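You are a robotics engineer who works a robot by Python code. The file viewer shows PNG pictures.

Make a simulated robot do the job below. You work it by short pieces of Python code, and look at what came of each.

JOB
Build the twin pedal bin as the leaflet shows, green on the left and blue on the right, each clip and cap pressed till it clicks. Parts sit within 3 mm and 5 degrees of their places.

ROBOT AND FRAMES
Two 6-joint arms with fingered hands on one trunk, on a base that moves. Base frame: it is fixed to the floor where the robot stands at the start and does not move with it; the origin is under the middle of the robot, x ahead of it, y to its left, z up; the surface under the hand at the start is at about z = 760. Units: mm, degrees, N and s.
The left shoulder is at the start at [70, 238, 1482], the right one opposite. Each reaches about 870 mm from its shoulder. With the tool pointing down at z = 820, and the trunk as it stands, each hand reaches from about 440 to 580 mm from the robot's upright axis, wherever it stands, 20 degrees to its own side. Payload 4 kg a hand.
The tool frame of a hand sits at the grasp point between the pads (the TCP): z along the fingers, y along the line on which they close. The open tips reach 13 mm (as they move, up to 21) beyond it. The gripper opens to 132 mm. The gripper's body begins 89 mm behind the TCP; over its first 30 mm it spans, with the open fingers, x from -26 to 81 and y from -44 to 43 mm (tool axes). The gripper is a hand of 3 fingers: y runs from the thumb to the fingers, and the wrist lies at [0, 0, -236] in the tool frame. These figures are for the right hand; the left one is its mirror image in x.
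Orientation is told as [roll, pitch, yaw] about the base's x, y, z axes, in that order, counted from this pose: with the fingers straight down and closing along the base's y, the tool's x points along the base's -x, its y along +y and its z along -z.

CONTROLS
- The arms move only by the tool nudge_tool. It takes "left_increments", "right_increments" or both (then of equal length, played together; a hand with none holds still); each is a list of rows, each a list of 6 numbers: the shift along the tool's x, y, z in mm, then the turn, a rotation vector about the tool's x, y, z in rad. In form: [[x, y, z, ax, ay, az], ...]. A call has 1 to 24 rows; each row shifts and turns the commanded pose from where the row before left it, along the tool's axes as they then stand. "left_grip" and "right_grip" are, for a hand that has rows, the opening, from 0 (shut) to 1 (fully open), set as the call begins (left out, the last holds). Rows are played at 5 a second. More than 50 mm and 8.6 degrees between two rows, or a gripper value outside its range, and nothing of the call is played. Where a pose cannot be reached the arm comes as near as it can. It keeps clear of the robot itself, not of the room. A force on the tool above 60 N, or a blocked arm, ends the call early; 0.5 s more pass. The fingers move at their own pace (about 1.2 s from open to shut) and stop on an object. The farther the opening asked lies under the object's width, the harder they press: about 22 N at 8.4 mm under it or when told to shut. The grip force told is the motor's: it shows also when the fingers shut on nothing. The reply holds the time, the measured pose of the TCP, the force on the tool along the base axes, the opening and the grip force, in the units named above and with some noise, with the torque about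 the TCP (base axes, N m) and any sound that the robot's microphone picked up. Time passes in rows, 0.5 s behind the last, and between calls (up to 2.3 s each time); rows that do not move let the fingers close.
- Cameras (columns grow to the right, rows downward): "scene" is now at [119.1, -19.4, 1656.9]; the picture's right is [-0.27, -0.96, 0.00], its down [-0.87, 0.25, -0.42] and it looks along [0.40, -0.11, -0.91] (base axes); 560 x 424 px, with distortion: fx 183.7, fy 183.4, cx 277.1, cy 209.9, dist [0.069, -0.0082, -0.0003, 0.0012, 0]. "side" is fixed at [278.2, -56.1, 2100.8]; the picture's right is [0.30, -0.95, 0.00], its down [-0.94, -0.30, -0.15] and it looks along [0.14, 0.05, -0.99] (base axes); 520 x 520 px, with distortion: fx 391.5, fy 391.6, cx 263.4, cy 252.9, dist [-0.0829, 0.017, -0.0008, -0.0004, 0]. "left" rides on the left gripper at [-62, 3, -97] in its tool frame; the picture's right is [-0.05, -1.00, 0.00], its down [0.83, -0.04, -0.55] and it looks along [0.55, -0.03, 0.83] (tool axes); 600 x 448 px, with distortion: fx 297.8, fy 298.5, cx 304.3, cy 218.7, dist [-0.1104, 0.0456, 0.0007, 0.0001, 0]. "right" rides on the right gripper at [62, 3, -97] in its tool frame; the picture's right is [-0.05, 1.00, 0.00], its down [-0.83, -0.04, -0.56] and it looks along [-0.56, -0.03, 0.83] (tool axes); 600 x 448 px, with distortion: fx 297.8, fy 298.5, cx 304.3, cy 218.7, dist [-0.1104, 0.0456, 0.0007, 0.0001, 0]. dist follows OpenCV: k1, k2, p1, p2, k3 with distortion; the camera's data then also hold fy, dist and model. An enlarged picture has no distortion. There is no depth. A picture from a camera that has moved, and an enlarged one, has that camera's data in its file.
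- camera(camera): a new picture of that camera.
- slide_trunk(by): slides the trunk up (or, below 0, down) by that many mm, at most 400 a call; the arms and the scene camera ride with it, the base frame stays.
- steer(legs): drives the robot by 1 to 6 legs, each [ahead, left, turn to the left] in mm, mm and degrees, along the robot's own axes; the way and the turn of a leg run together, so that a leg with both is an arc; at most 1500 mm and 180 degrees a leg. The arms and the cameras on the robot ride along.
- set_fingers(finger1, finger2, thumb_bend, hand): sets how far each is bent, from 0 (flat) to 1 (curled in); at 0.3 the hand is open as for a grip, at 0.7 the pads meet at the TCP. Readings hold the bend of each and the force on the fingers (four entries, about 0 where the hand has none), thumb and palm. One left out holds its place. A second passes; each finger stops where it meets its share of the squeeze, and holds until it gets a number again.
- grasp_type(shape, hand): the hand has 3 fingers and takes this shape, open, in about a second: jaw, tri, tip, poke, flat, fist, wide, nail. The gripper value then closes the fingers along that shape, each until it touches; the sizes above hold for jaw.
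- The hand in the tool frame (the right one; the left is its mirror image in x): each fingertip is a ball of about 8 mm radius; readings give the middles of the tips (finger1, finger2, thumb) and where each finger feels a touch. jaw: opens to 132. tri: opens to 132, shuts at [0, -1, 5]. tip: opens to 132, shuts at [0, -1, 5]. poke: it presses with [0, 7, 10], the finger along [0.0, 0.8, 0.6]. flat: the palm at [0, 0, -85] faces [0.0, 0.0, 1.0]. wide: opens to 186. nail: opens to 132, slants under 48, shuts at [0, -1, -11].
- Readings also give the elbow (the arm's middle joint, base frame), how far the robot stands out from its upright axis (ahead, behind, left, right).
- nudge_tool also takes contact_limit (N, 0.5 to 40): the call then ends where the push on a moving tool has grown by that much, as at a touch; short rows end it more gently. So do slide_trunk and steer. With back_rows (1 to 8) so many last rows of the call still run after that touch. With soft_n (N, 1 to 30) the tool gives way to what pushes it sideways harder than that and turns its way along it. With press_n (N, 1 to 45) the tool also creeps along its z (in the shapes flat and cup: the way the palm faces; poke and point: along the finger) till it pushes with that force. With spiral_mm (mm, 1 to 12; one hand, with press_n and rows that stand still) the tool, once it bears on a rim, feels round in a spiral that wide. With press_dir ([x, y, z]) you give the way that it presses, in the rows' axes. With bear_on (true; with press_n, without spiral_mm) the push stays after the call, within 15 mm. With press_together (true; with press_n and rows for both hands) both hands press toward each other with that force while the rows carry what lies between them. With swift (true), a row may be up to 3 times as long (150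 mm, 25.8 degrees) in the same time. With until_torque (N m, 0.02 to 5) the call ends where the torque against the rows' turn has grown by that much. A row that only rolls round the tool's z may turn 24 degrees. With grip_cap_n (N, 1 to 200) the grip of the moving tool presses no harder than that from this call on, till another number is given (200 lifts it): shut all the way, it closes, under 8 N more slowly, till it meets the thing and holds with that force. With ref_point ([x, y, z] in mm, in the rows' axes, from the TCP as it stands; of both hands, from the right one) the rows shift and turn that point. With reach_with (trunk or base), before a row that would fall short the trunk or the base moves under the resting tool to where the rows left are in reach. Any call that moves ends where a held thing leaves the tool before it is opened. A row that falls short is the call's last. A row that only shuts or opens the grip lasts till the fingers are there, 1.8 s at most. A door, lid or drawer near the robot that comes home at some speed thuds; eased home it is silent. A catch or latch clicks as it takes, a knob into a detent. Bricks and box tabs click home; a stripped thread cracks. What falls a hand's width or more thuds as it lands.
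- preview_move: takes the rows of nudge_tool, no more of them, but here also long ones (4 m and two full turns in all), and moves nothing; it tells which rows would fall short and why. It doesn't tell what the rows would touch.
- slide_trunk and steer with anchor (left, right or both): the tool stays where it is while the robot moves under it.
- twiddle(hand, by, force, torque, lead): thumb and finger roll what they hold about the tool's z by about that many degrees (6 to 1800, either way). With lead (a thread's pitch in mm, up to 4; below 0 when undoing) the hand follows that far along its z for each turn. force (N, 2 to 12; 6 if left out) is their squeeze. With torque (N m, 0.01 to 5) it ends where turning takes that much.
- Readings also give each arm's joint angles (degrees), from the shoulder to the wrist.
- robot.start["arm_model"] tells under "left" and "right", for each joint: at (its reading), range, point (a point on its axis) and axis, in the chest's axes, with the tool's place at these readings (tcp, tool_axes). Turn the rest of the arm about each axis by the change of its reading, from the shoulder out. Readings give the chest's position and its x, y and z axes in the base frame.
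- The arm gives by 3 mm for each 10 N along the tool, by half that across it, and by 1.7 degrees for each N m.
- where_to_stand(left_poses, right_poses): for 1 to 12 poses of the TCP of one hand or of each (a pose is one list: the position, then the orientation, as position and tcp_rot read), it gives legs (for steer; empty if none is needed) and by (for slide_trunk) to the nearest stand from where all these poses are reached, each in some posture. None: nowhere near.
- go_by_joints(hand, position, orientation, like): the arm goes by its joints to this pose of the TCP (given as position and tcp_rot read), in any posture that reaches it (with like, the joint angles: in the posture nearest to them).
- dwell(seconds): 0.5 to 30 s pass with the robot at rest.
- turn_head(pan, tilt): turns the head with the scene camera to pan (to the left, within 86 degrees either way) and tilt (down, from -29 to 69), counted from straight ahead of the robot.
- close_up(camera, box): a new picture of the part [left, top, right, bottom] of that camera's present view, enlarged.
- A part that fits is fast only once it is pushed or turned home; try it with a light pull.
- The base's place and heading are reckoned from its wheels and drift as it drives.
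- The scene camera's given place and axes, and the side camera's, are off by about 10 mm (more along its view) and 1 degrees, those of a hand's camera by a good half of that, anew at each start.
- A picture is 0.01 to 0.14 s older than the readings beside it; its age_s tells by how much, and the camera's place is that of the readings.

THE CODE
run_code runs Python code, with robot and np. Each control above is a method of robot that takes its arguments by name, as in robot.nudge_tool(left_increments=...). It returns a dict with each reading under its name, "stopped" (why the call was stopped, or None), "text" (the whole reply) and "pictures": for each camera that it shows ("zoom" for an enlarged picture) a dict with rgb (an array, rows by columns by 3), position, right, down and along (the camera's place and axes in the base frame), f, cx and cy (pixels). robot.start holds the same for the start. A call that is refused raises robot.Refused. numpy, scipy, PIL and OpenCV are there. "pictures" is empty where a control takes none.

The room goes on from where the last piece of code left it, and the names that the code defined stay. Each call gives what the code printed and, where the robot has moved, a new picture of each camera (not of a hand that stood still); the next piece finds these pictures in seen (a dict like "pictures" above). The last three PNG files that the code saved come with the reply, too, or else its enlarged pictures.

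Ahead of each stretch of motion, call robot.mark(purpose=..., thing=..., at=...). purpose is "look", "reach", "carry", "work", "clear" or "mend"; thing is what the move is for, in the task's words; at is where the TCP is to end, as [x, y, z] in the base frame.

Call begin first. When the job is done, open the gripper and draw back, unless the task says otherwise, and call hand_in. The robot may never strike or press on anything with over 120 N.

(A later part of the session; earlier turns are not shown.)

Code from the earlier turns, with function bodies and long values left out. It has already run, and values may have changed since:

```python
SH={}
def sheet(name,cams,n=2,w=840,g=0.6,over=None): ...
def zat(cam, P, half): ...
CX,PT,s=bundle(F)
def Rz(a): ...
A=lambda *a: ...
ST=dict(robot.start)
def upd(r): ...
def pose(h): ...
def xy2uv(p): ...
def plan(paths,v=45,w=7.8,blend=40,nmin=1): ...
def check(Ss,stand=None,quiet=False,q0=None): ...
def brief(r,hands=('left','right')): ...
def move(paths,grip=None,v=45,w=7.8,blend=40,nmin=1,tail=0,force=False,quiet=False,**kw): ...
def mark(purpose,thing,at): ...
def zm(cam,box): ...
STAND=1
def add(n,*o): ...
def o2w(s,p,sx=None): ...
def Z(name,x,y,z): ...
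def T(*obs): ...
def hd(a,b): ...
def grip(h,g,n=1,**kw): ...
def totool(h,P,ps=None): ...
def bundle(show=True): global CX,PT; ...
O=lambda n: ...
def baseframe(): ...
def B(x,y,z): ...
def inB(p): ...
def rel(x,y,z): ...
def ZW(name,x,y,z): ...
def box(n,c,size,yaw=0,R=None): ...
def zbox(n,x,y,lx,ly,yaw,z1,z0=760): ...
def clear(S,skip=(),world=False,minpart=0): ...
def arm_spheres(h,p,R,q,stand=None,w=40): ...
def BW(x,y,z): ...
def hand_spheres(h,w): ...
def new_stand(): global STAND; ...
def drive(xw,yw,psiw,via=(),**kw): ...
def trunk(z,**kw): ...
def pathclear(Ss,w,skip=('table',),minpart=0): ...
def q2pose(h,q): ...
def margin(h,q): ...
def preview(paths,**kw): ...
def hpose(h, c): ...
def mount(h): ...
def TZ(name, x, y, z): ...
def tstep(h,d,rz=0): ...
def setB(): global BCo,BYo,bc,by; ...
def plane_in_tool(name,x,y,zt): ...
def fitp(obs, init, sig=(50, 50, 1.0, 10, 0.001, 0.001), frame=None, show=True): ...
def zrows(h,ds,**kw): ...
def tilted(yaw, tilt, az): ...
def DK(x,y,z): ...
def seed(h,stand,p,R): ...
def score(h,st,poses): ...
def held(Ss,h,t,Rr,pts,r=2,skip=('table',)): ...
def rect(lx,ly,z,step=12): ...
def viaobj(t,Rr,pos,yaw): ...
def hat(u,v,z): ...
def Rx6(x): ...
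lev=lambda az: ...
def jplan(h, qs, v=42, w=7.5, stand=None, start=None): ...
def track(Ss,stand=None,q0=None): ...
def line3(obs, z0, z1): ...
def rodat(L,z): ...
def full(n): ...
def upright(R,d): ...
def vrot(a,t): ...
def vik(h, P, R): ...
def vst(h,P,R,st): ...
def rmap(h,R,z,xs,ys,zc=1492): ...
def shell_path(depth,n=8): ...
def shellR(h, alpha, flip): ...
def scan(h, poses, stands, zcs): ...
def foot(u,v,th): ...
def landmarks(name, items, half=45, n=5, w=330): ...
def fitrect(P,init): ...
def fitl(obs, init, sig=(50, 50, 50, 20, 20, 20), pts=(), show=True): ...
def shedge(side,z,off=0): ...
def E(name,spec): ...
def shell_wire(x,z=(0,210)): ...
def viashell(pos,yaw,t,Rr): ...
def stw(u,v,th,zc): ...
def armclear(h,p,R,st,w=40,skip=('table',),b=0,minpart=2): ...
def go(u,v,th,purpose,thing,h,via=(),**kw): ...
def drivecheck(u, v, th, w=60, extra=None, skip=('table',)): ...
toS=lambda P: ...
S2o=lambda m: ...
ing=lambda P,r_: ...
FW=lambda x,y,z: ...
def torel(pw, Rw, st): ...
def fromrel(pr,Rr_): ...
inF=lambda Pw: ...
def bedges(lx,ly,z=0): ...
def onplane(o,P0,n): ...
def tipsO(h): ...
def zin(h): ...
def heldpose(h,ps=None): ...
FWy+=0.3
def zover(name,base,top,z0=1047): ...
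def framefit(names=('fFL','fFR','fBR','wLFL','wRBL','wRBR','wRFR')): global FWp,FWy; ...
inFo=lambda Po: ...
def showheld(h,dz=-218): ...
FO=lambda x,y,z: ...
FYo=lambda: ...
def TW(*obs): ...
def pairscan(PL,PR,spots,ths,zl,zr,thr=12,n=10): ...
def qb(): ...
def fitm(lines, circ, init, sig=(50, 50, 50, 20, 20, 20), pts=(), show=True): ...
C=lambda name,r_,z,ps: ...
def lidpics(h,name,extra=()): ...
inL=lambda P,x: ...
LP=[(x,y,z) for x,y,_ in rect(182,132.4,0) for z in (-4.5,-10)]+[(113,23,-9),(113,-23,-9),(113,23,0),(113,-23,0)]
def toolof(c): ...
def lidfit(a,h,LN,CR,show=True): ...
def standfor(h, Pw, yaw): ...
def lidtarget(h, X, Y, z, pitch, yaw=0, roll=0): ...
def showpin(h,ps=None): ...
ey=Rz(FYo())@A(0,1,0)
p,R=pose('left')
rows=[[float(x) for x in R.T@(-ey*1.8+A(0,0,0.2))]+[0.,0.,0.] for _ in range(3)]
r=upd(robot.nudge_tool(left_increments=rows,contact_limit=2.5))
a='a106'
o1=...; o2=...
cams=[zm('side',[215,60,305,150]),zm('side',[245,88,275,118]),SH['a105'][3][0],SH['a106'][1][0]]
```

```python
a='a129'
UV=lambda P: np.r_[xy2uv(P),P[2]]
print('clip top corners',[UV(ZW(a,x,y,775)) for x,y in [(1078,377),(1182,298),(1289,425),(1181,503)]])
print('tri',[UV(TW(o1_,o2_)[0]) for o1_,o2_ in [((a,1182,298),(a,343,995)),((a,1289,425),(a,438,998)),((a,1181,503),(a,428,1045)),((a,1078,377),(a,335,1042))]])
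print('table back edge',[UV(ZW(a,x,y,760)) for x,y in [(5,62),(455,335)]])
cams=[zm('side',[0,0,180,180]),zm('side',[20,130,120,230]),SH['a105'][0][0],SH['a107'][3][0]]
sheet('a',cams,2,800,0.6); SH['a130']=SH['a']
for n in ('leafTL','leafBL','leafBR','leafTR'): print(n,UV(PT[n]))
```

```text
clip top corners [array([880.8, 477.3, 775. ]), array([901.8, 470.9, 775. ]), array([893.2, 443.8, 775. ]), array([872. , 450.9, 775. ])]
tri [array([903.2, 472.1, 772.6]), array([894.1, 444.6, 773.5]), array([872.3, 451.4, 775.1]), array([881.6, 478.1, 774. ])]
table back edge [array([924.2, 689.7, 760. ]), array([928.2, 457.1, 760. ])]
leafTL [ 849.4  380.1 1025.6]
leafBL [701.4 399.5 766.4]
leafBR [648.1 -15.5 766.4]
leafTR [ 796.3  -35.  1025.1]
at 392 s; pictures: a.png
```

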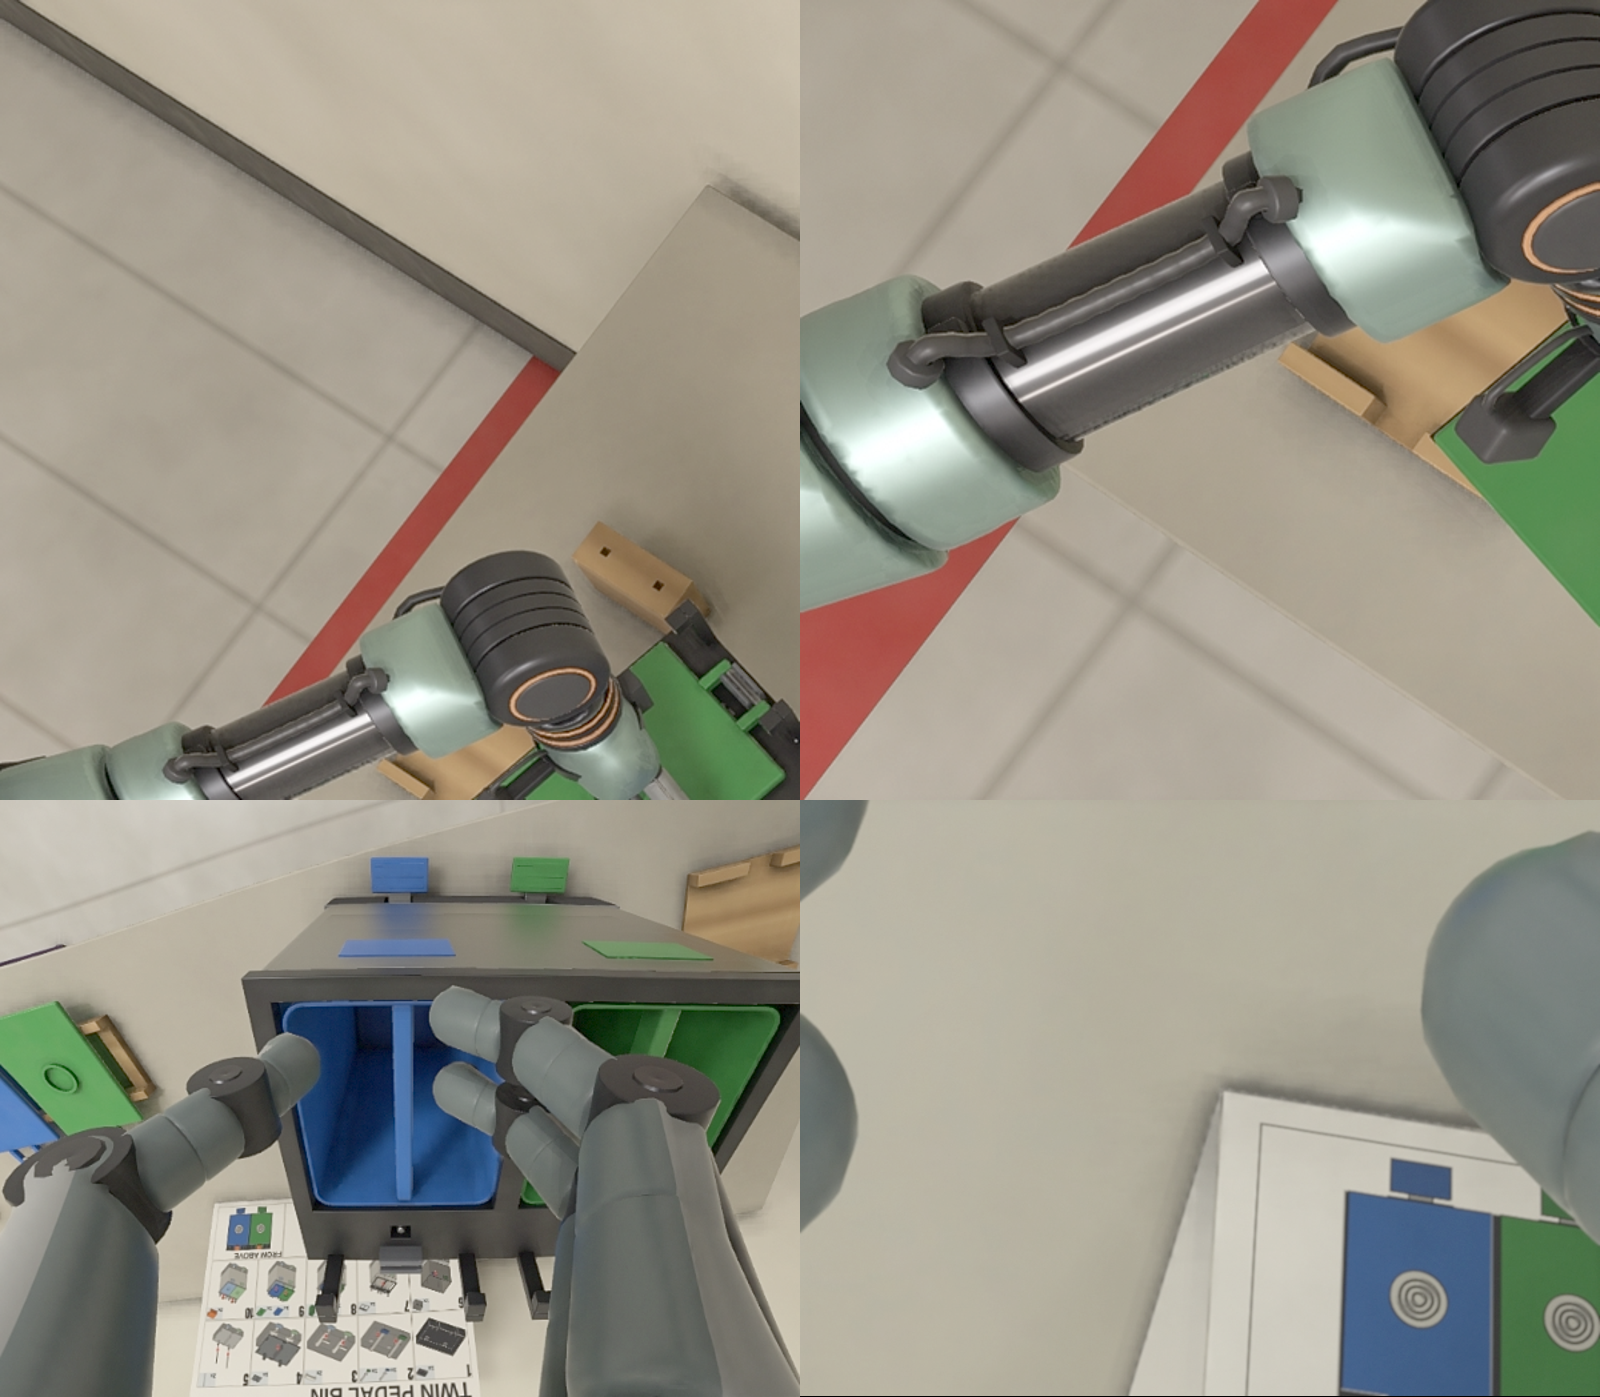

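```python
a='a130'
print('skirting foot',[UV(ZW(a,x,y,0)) for x,y in [(3,22),(280,197),(556,369)]])
print('skirting top',[UV(ZW(a,x,y,80)) for x,y in [(20,2),(300,180),(576,351)]])
print('table BL corner',UV(ZW(a,709,185,760)),'left edge',UV(ZW(a,400,600,760)),'front edge',UV(ZW(a,1075,467,760)),UV(ZW(a,1590,790,760)))
print('block',[UV(ZW(a,x,y,821)) for x,y in [(599,520),(572,557),(668,617),(694,581)]])
# second view of the skirting: left camera at an earlier stand
c=SH['a97'][0][0]
sheet('b',[SH['a100'][0][0]] if False else [SH['a110'][0][0],SH['a88'][0][0],SH['a107'][3][0],SH['a87'][0][0]],2,700,0.6)
print([ (k,j) for k in SH if k.startswith('a') and k[1:].isdigit() and int(k[1:])>84 for j,t in enumerate(SH[k]) if t[0]['cam']=='left' and 'dist' in t[0] and np.any(t[0]['dist'])][:30])
```

```text
skirting foot [array([ 914.2, 2499.6,    0. ]), array([ 920.1, 1980.4,    0. ]), array([ 928.8, 1483.4,    0. ])]
skirting top [array([ 928.3, 2405.8,   80. ]), array([ 932.1, 1899. ,   80. ]), array([ 941. , 1421.2,   80. ])]
table BL corner [921.7 949.9 760. ] left edge [438.5 937.2 760. ] front edge [206.5 905.9 760. ] [219.  606.5 760. ]
block [array([584.5, 798.7, 821. ]), array([544.6, 797.6, 821. ]), array([547. , 697.2, 821. ]), array([585.5, 698.1, 821. ])]
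[('a89', 0), ('a90', 0), ('a91', 0), ('a97', 0), ('a99', 0), ('a109', 0), ('a110', 0), ('a111', 0), ('a112', 0), ('a114', 0), ('a115', 2), ('a118', 0), ('a119', 0), ('a120', 0), ('a123', 0), ('a124', 0), ('a125', 0), ('a127', 0), ('a128', 0)]
at 392 s; pictures: b.png
```

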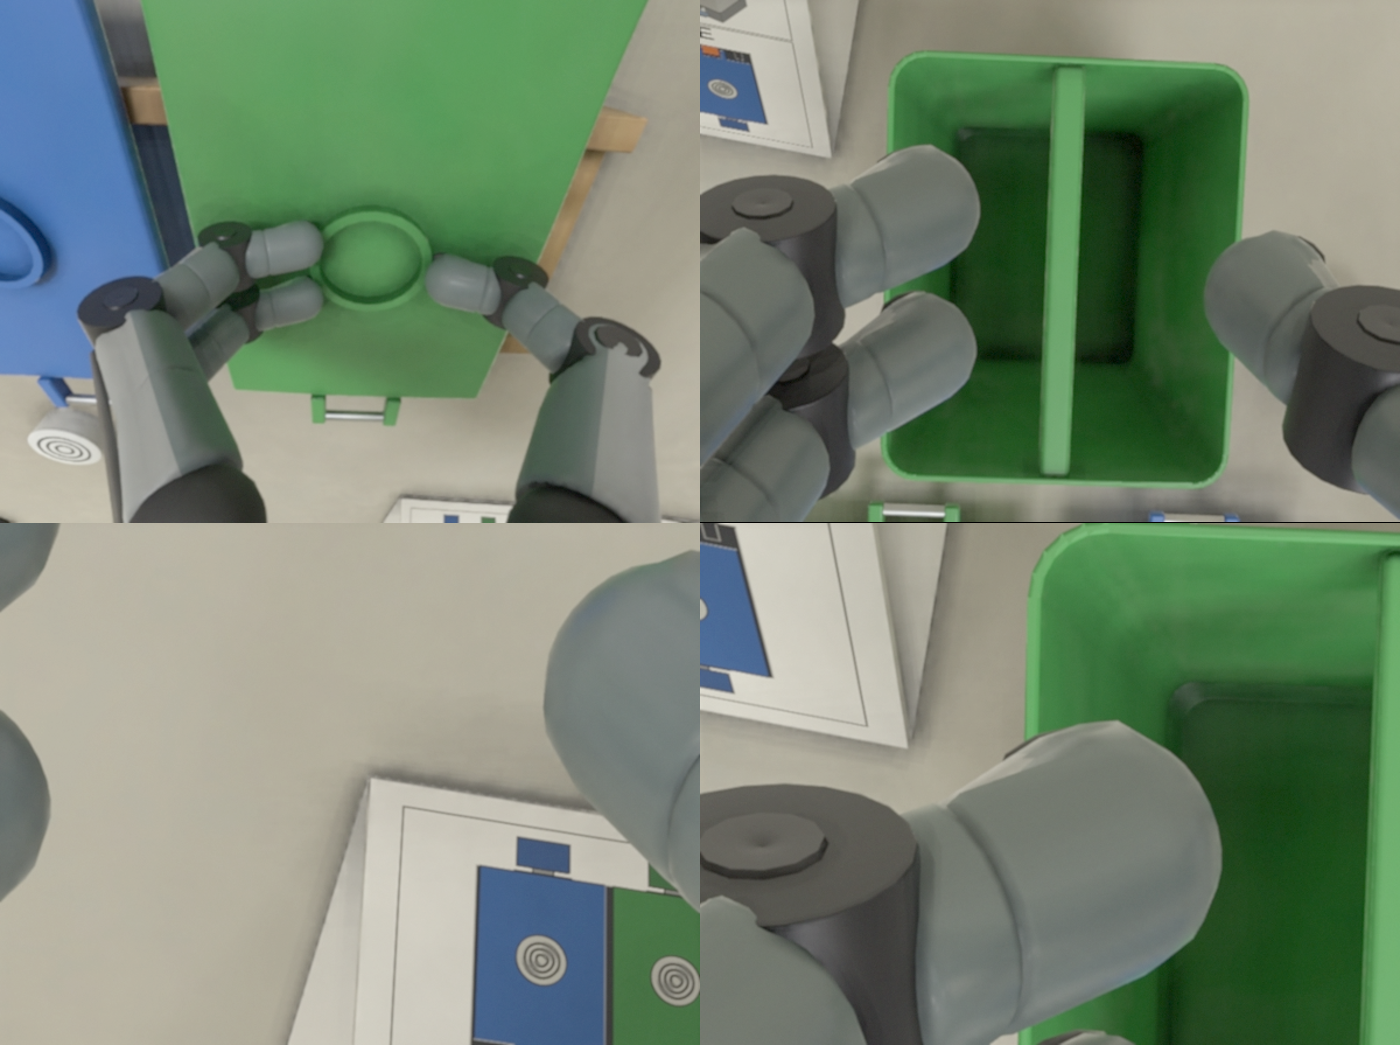

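```python
cams=[zm('scene',[130,230,240,312]),zm('side',[0,260,200,460]),SH['a99'][0][0],SH['a105'][0][0]]
sheet('a',cams[:3],2,800,0.6); SH['a131']=SH['a']
old=[(k,j,t[0]['stand']) for k in SH for j,t in enumerate(SH[k]) if t[0]['cam']=='scene' and t[0]['rgb'].shape[:2]==(424,560) and 'dist' in t[0] and np.any(t[0]['dist'])]
print(old)
```

```text
[('a39', 0, 4), ('a60', 0, 5)]
at 392 s; pictures: a.png
```

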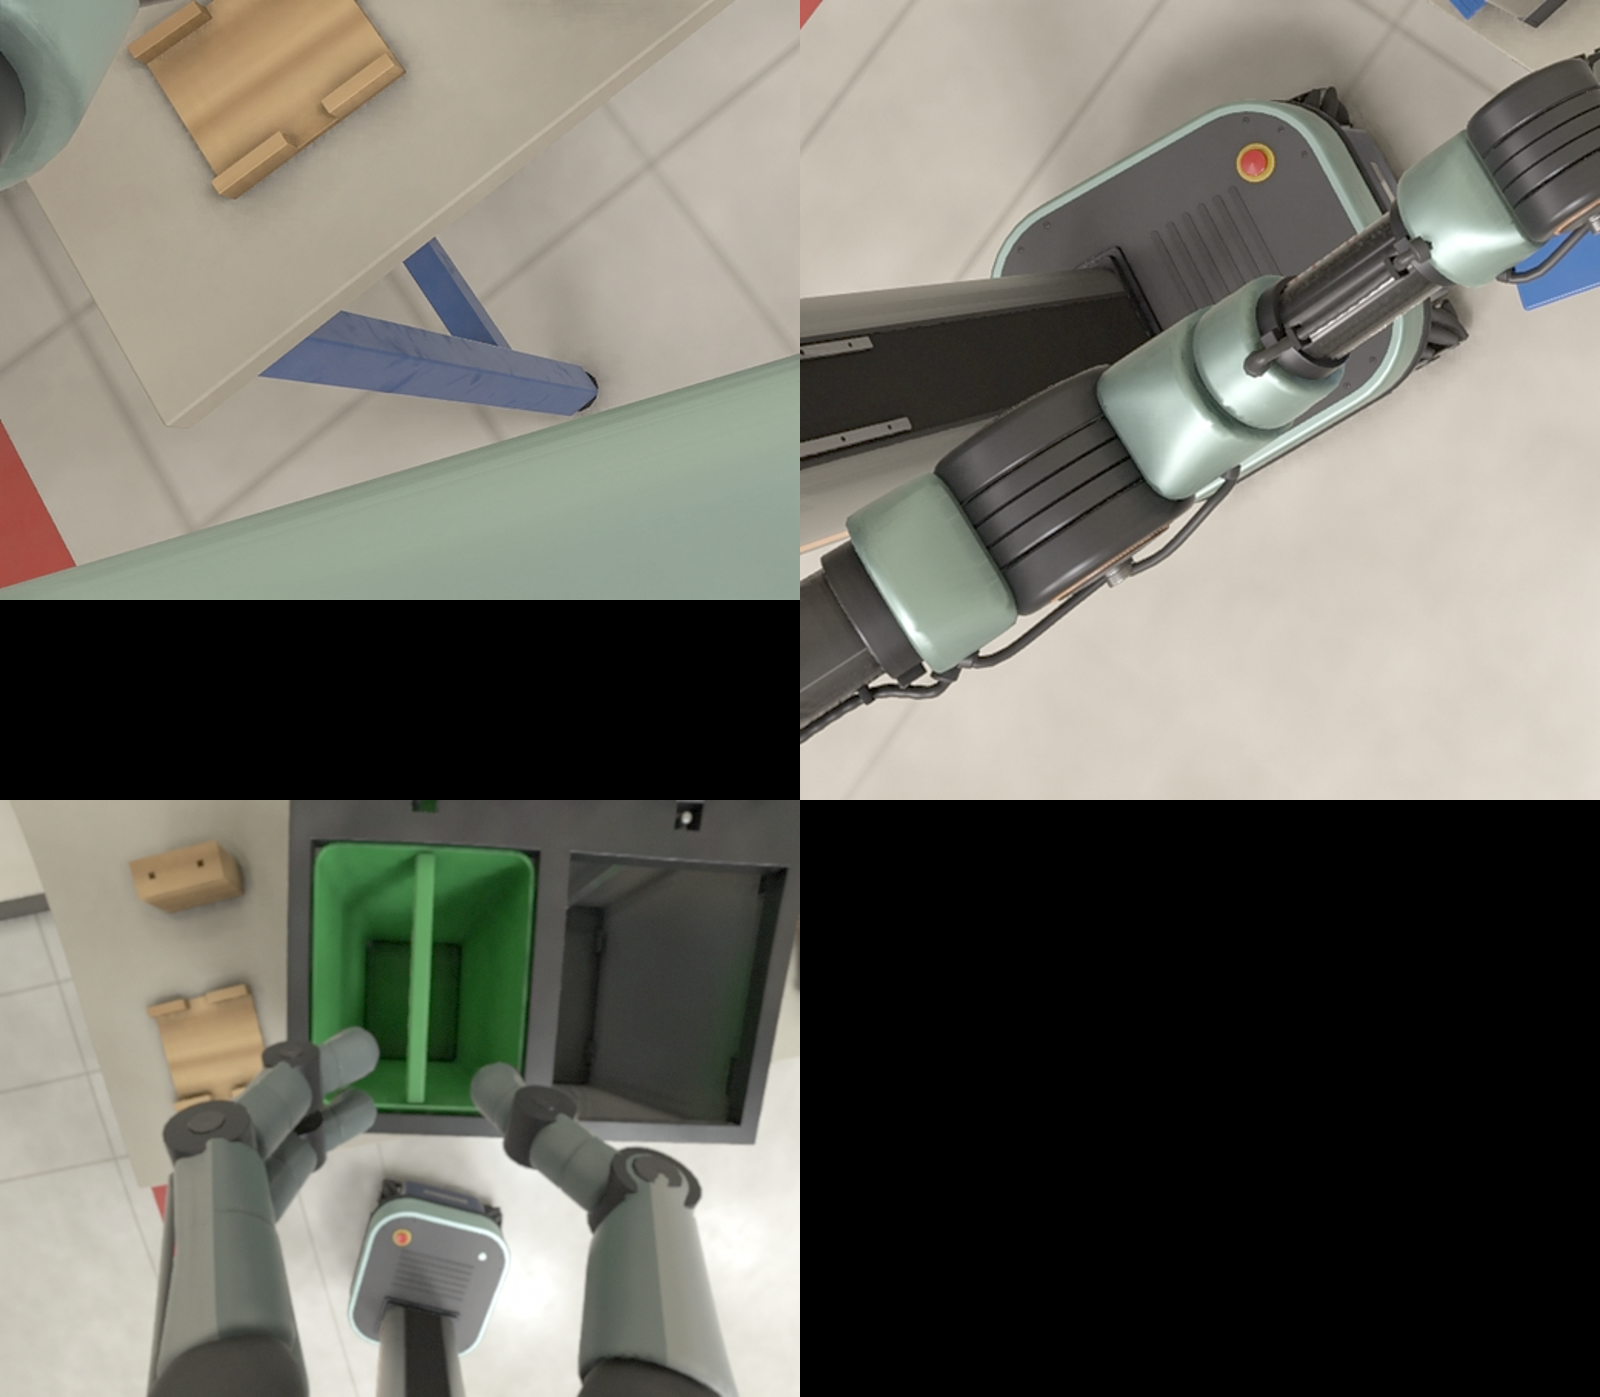

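```python
a='a131'
x0,y0,h0=ST['robot x, y, heading']; toR=lambda Po: Rz(h0).T@(Po-A(x0,y0,0))
print('wheels',[toR(Z(a,x,y,60)) for x,y in [(1330,88),(1468,338),(1420,368)]])
for z in (250,300,350): print(z,'top plate',[toR(Z(a,x,y,z))[:2] for x,y in [(1200,115),(1030,212),(1325,135),(1375,230),(1385,400),(1230,490)]],'column foot',[toR(Z(a,x,y,z))[:2] for x,y in [(1115,258),(1160,330)]])
print('foot',UV(ZW(a,590,392,0)),'leg top',UV(ZW(a,262,376,728)),UV(ZW(a,340,312,728)))
for z in (200,250): print('stretcher',z,[UV(ZW(a,x,y,z)) for x,y in [(437,238),(503,345),(403,262),(452,335)]])
print('table FL',UV(ZW(a,165,422,760)))
cams=[SH['a39'][0][0],SH['a60'][0][0]]+[t[0] for k in ('a0','b0') for t in SH[k] if t[0]['cam']=='side'][:2]
print(robot.start['stands out'], robot.start['text'][:200])
c=robot.start['pictures']['side']; c['cam']='side'; c['stand']=0
sheet('b',[c],1,1040,0.6); SH['b131']=SH['b']
```

```text
wheels [array([221.9, 198.4,  60. ]), array([ 225.3, -201.6,   60. ]), array([ 149.6, -203.4,   60. ])]
250 top plate [array([114.4, 207.1]), array([-125.6,  207.4]), array([239.6, 103.8]), array([238.4, -33.5]), array([ 151.8, -222.9]), array([ -62.4, -220.8])] column foot [array([-58.8, 101.8]), array([-49.9,  -5.7])]
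300 top plate [array([132.1, 193.8]), array([-101.4,  194.1]), array([253.9,  93.2]), array([252.8, -40.3]), array([ 168.4, -224.6]), array([ -40. , -222.5])] column foot [array([-36.4,  91.4]), array([-27.8, -13.3])]
350 top plate [array([149.8, 180.5]), array([-77.2, 180.8]), array([268.2,  82.7]), array([267.1, -47.1]), array([ 185.1, -226.3]), array([ -17.5, -224.3])] column foot [array([-14. ,  80.9]), array([ -5.7, -20.8])]
foot [245.  896.5   0. ] leg top [203.9 896.8 728. ] [206.1 838.9 728. ]
stretcher 200 [array([427.9, 892.5, 200. ]), array([289.4, 896.3, 200. ]), array([429.9, 932.1, 200. ]), array([332.4, 930.7, 200. ])]
stretcher 250 [array([406.8, 880.5, 250. ]), array([273.1, 884.2, 250. ]), array([408.8, 918.7, 250. ]), array([314.6, 917.4, 250. ])]
table FL [205.9 942.9 760. ]
[686.0, 235.0, 303.0, 429.0] time: 0.0
left_position: [598.5, 135.5, 1108.6]
left_tcp_rot: [0.0, 0.1, 0.0]
left_force: [0.6, 0.3, -0.8]
left_moment: [-0.02, 0.01, -0.02]
left_gripper_width: 131.9
left_grasp_force: 0.0
left_shape:
at 392 s; pictures: b.png
```

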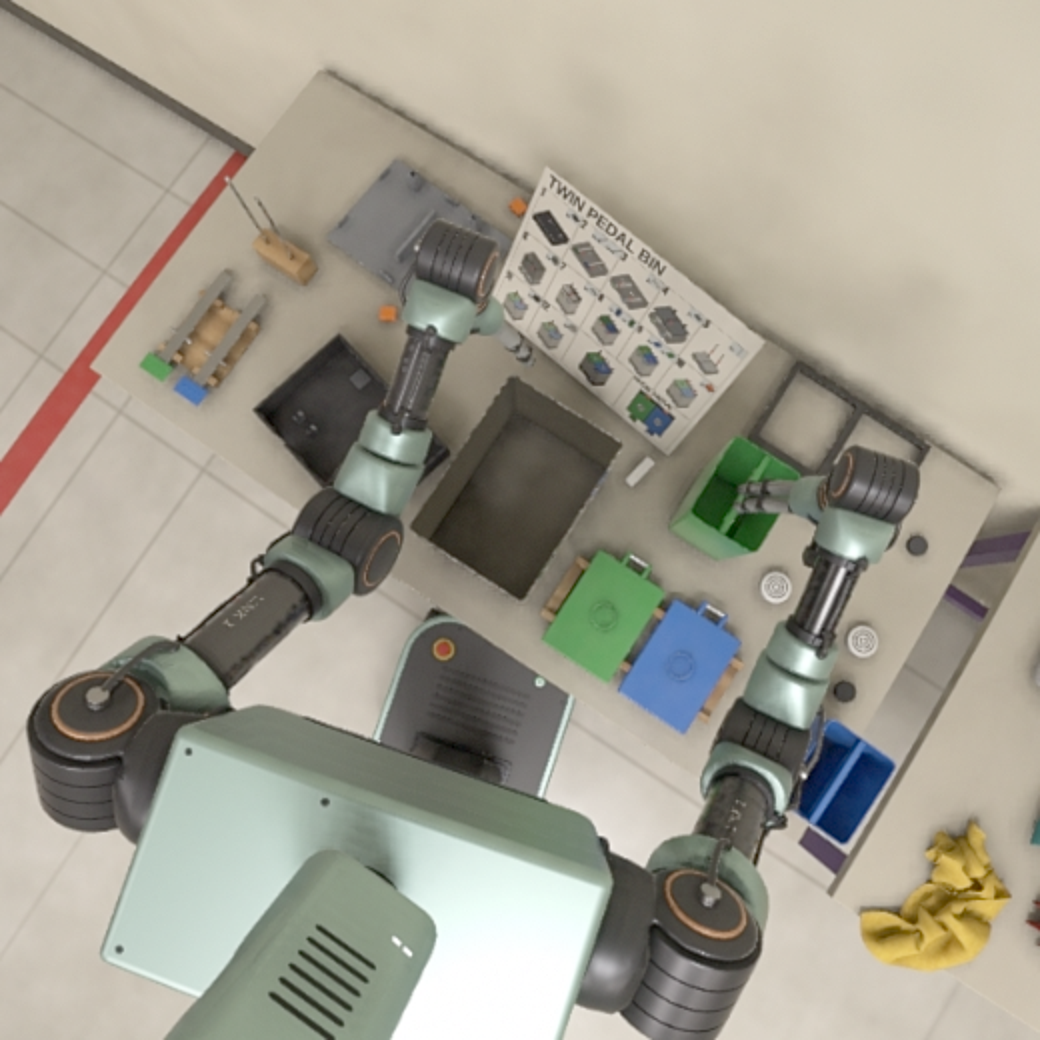

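```python
p,R=pose('left'); mark('clear','green lid',p+A(0,0,85))
ex_=Rz(FYo())@A(1,0,0)
r=move({'left':[(p+3*ey+A(0,0,12),R,5),(p+3*ey+A(0,0,85),R)]},v=25)
BS=standfor('right',FW(-15,-69.8,0),FWy); print(BS,xy2uv(o2w(STAND,rel(0,0,0))))
ex=heldpose('right')[0]+np.array(LP)@heldpose('right')[1].T
zbox('bin',*FW(6,0,0)[:2],211,280,FWy,1056)
drivecheck(*BS,w=140,extra=ex)
r=go(*BS,'carry','blue lid','right')
cams=[zm('scene',[215,135,310,206]),zat('side',FW(80,-70,1100),90),zat('side',FW(0,70,1050),130),full('right')]
sheet('a',cams,2,800,0.55); SH['a132']=SH['a']
```

```text
t=393.3 stop=None
 left p=[484.5, 459.0, 1134.6] rpy=[-0.7, -4.1, 156.5] F=[-0.4, 0.1, 0.3] M=[0.0, 0.0, 0.01] w=146.2 gf=0.1 ff=[0.1, 0.0, 0.0, 0.0, 0.0, 0.0] q=[54, -3, 0, 49, -2, -107, -76]
 NOTE right_touch: [[12.3, 62.1, 3.6], [-10.8, 63.2, 2.5], [0.0, -68.6, 1.2]] | left joints allow a turn about the tool's z of: [90.0, -240.0]
(np.float64(-303.92178565230967), np.float64(618.2694880528773), np.float64(-1.8281081497876777)) [-290.6  614.2]
drive clearance [(('held', 'posts'), (30, 0, np.float64(0.75))), (('right', 'bin'), (60, 0, np.float64(0.42))), (('left', 'bin'), (63, 0, np.float64(0.0))), (('held', 'bin'), (67, 0, np.float64(0.96))), (('left', 'posts'), (78, 0, np.float64(0.0)))]
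legs [[-14.0, 0.8, 23.5]] -> [-176.3, 678.6, -12.8]
t=395.2 stop=None
 left p=[502.6, 731.8, 1133.6] rpy=[-0.8, -4.1, 179.2] F=[-0.7, 0.3, 0.3] M=[-0.02, 0.0, 0.0] w=146.2 gf=0.1 ff=[0.0, 0.0, 0.0, 0.0, 0.1, 0.0] q=[54, -4, 0, 50, -2, -108, -76]
 right p=[422.7, 335.5, 1131.7] rpy=[-1.0, 0.1, -23.9] F=[-0.3, -0.5, -0.7] M=[0.0, -0.02, 0.0] w=123.7 gf=15.8 ff=[8.0, 8.2, 0.0, 0.0, 15.9, 0.0] q=[52, -4, 0, 53, -4, -105, -76]
 NOTE right_touch: [[12.6, 63.2, 3.1], [-10.8, 63.8, 2.9], [0.3, -68.9, 1.2]]
stand uv [-307.1  618.7] -2.623759869576709
at 395 s; pictures: scene, right, left, side, a.png
```

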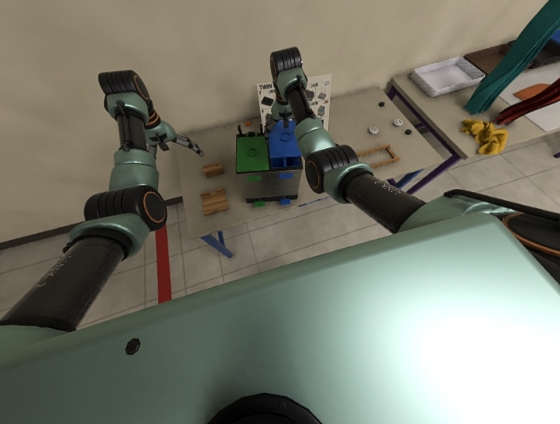

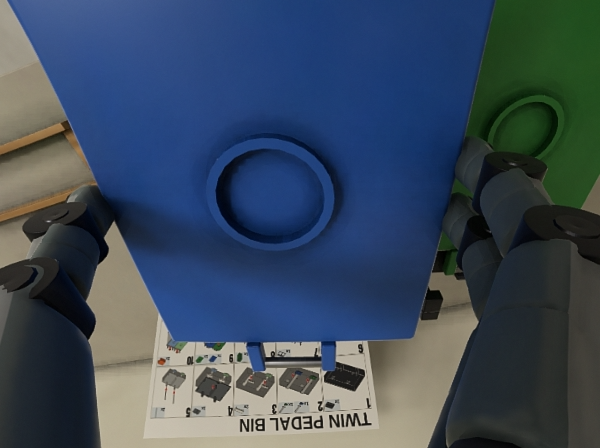

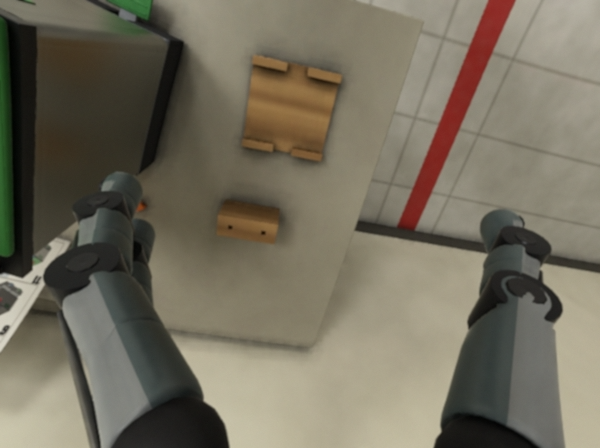

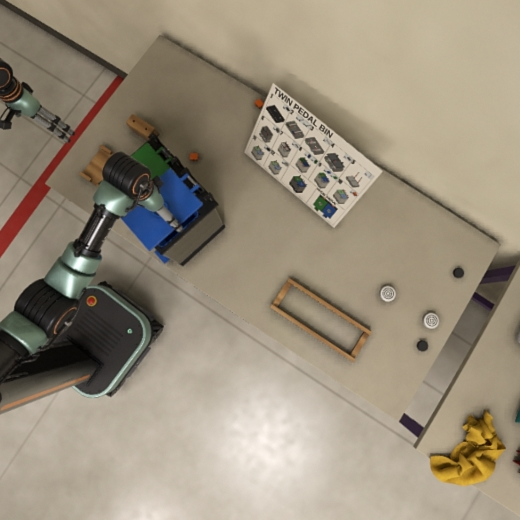

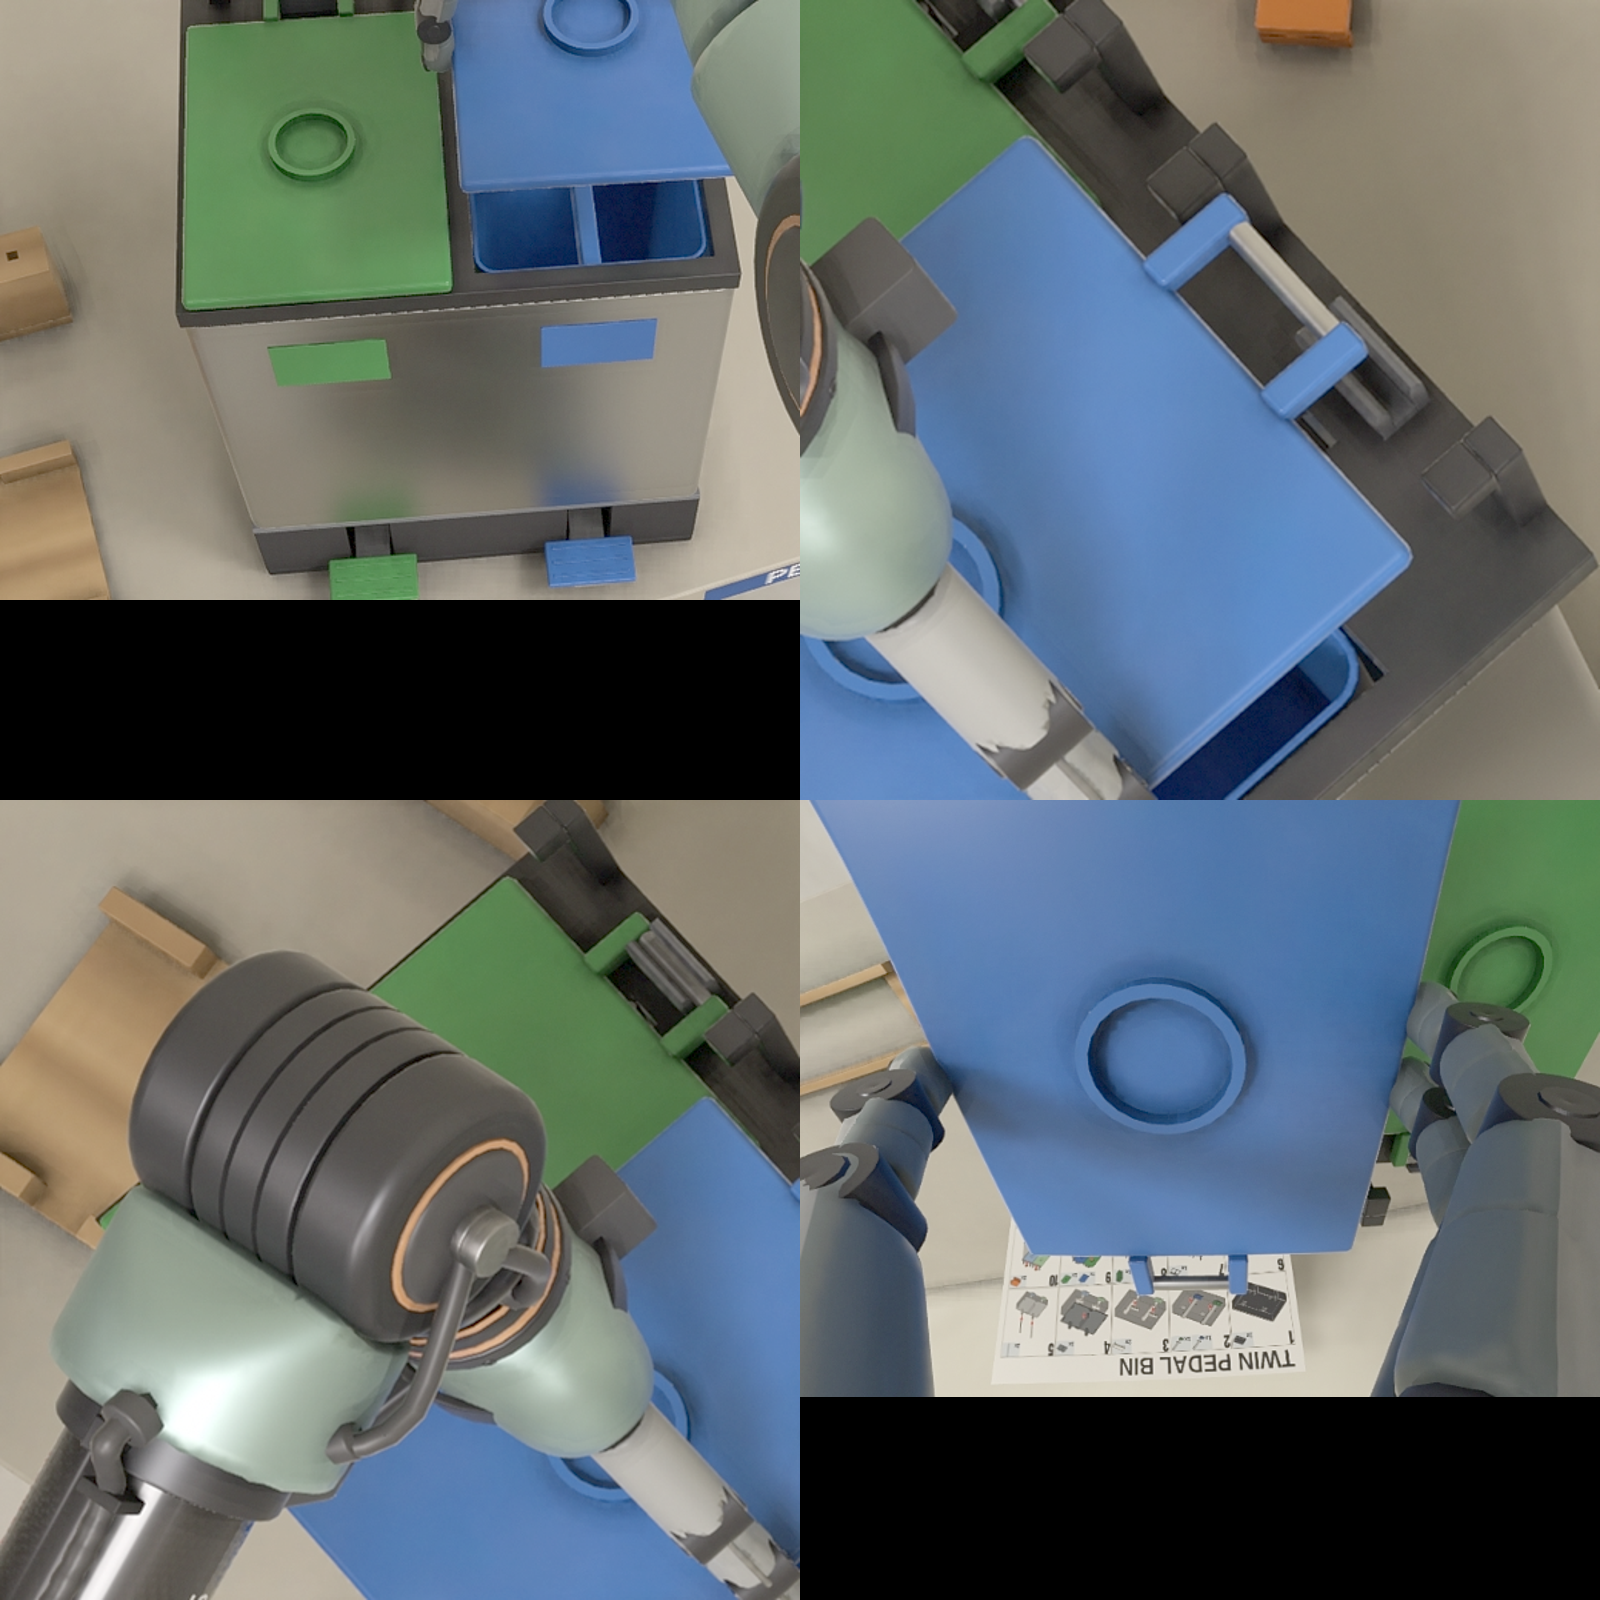

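```python
a='a132'
for n,xy in {'fFL':(176,314),'fFR':(741,272),'wRFR':(714,256),'baseFL':(253,531),'baseFR':(699,491)}.items(): add(n,(a,*xy))
add('leafTL',(a,1306,1372)); add('leafTR',(a,991,1384))
qb(); framefit(); showpin('right')
print('side: pin',[inF(ZW(a,x,y,1131)) for x,y in [(1237,232),(1330,328)]],'plate back',[inF(ZW(a,x,y,1130)) for x,y in [(1035,140),(1408,548)]],'right edge',[inF(ZW(a,x,y,1127)) for x,y in [(1405,572),(1160,785)]])
print('green ring',inFo(Z(a,311,144,1055)))
c,Rb=heldpose('right'); print([Rb.T@(t-c) for t in tipsO('right')])
def tipsat(h,ps): return [inFo(ps[0]+ps[1]@np.array(t)) for t in ST[h+'_fingertips']]
for pit,rol,z in ((5.5,2,1053),(6,1.5,1053),(6.5,1.5,1052)):
    t=lidtarget('right',101.2,-69.8,z,pit,0,rol); c,Rb=heldpose('right',t)
    print(pit,rol,tipsat('right',t),'back corners z',[round((c+Rb@A(90.9,s*66,-10.3))[2],1) for s in (1,-1)],'front',round((c+Rb@A(-90.9,0,-10.3))[2],1))
    for zc in (1492,1460,1440):
        x0,y0,h0=ST['robot x, y, heading']; print('   ',zc,vst('right',*t,(x0,y0,h0,zc))[1].max(),end='')
    print()
```

```text
stand 15 [49.   1.9 -5.1] rms 0.80 pose noise max [0.4 0.5 0.8 0.1 0.1 0.1]
frame [ 482.1  339.3 1044.3] -28.90077184971341 res [-0.3 -0.3 -0.1  0.2  0.3  0.1  0.7  0.2 -0.7  0.2 -0.3  0.1  0.4 -0.4] z [1043.3 1043.6 1044.9 1044.8 1044.3 1044.3 1044.8]
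right pin [  93.7  -72.2 1131.3] ring [ -15.   -72.  1135.7] ypr [-0.1 -0.1  0.2]
side: pin [array([  94.1,  -55.6, 1131. ]), array([  94.7,  -86.3, 1131. ])] plate back [array([  75.1,   -8.5, 1130. ]), array([  74.3, -135.3, 1130. ])] right edge [array([  70.4, -138. , 1127. ]), array([  -0.8, -137.5, 1127. ])]
green ring [  -7.6   69.7 1055. ]
[array([-10.2,  72.7, -10.4]), array([ 14.7,  71.9, -10.2]), array([  1.8, -73.5,  -6.3])]
5.5 2 [array([ -17.5,    3. , 1061.2]), array([   7.3,    2.2, 1059. ]), array([  -5.6, -143.2, 1059.1])] back corners z [np.float64(1051.4), np.float64(1046.8)] front 1066.6
    1492 -11.818130103361687    1460 -4.07348930454962    1440 7.179108210790545
6 1.5 [array([ -17.5,    3. , 1061.6]), array([   7.3,    2.2, 1059.2]), array([  -5.4, -143.2, 1060.7])] back corners z [np.float64(1051.0), np.float64(1047.6)] front 1068.3
    1492 -21.781744977220104    1460 -10.421825389023404    1440 3.285417187367294
6.5 1.5 [array([ -17.4,    3. , 1061.7]), array([   7.4,    2.2, 1059. ]), array([  -5.4, -143.2, 1060.6])] back corners z [np.float64(1050.2), np.float64(1046.7)] front 1069.0
    1492 -31.577924589498483    1460 -14.255354371358981    1440 -2.4101635036443216
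at 395 s; pictures: none, as the robot has not moved
```

```python
t3=lidtarget('right',101.2,-70.2,1053,5.8,0,1.8)
mark('carry','blue lid',t3[0])
r=trunk(ST['chest position'][2]-61)
t2=lidtarget('right',100.8,-70.6,1066,5.8,0,1.8)
Ss=plan({'right':[t2]},v=6,w=1.5); check(Ss)
r=move({'right':[t2]},v=6,w=1.5,tail=1); showpin('right')
cams=[full('right'),zm('right',[230,305,360,402]),zat('side',FW(98,-70,1060),45),zat('scene',FO(0,-40,1060),130)]
sheet('a',cams,2,800,0.5); SH['a133']=SH['a']
```

```text
chest [-169.5, 675.2, 1429.4] None
right rows 6 margins [11, 11, 12, 13, 14, 12] dq 5 q [  64.   -3.    0.   30.    1. -100.  -76.]
t=398.8 stop=None
 right p=[431.7, 336.3, 1075.3] rpy=[0.3, 6.0, -23.9] F=[0.5, -1.2, -0.7] M=[-0.03, 0.01, 0.02] w=123.7 gf=15.7 ff=[7.9, 8.2, 0.0, 0.0, 15.8, 0.1] q=[62, -3, 0, 34, 0, -102, -76]
 NOTE right_touch: [[12.1, 63.1, 2.4], [-10.9, 62.9, 3.2], [-0.2, -68.9, 1.5]] | right joints allow a turn about the tool's z of: [240.0, -90.0]
right pin [ 101.   -67.8 1064. ] ring [  -6.7  -67.7 1079.5] ypr [-0.1  5.8  1.5]
at 399 s; pictures: scene, right, left, side, a.png
```

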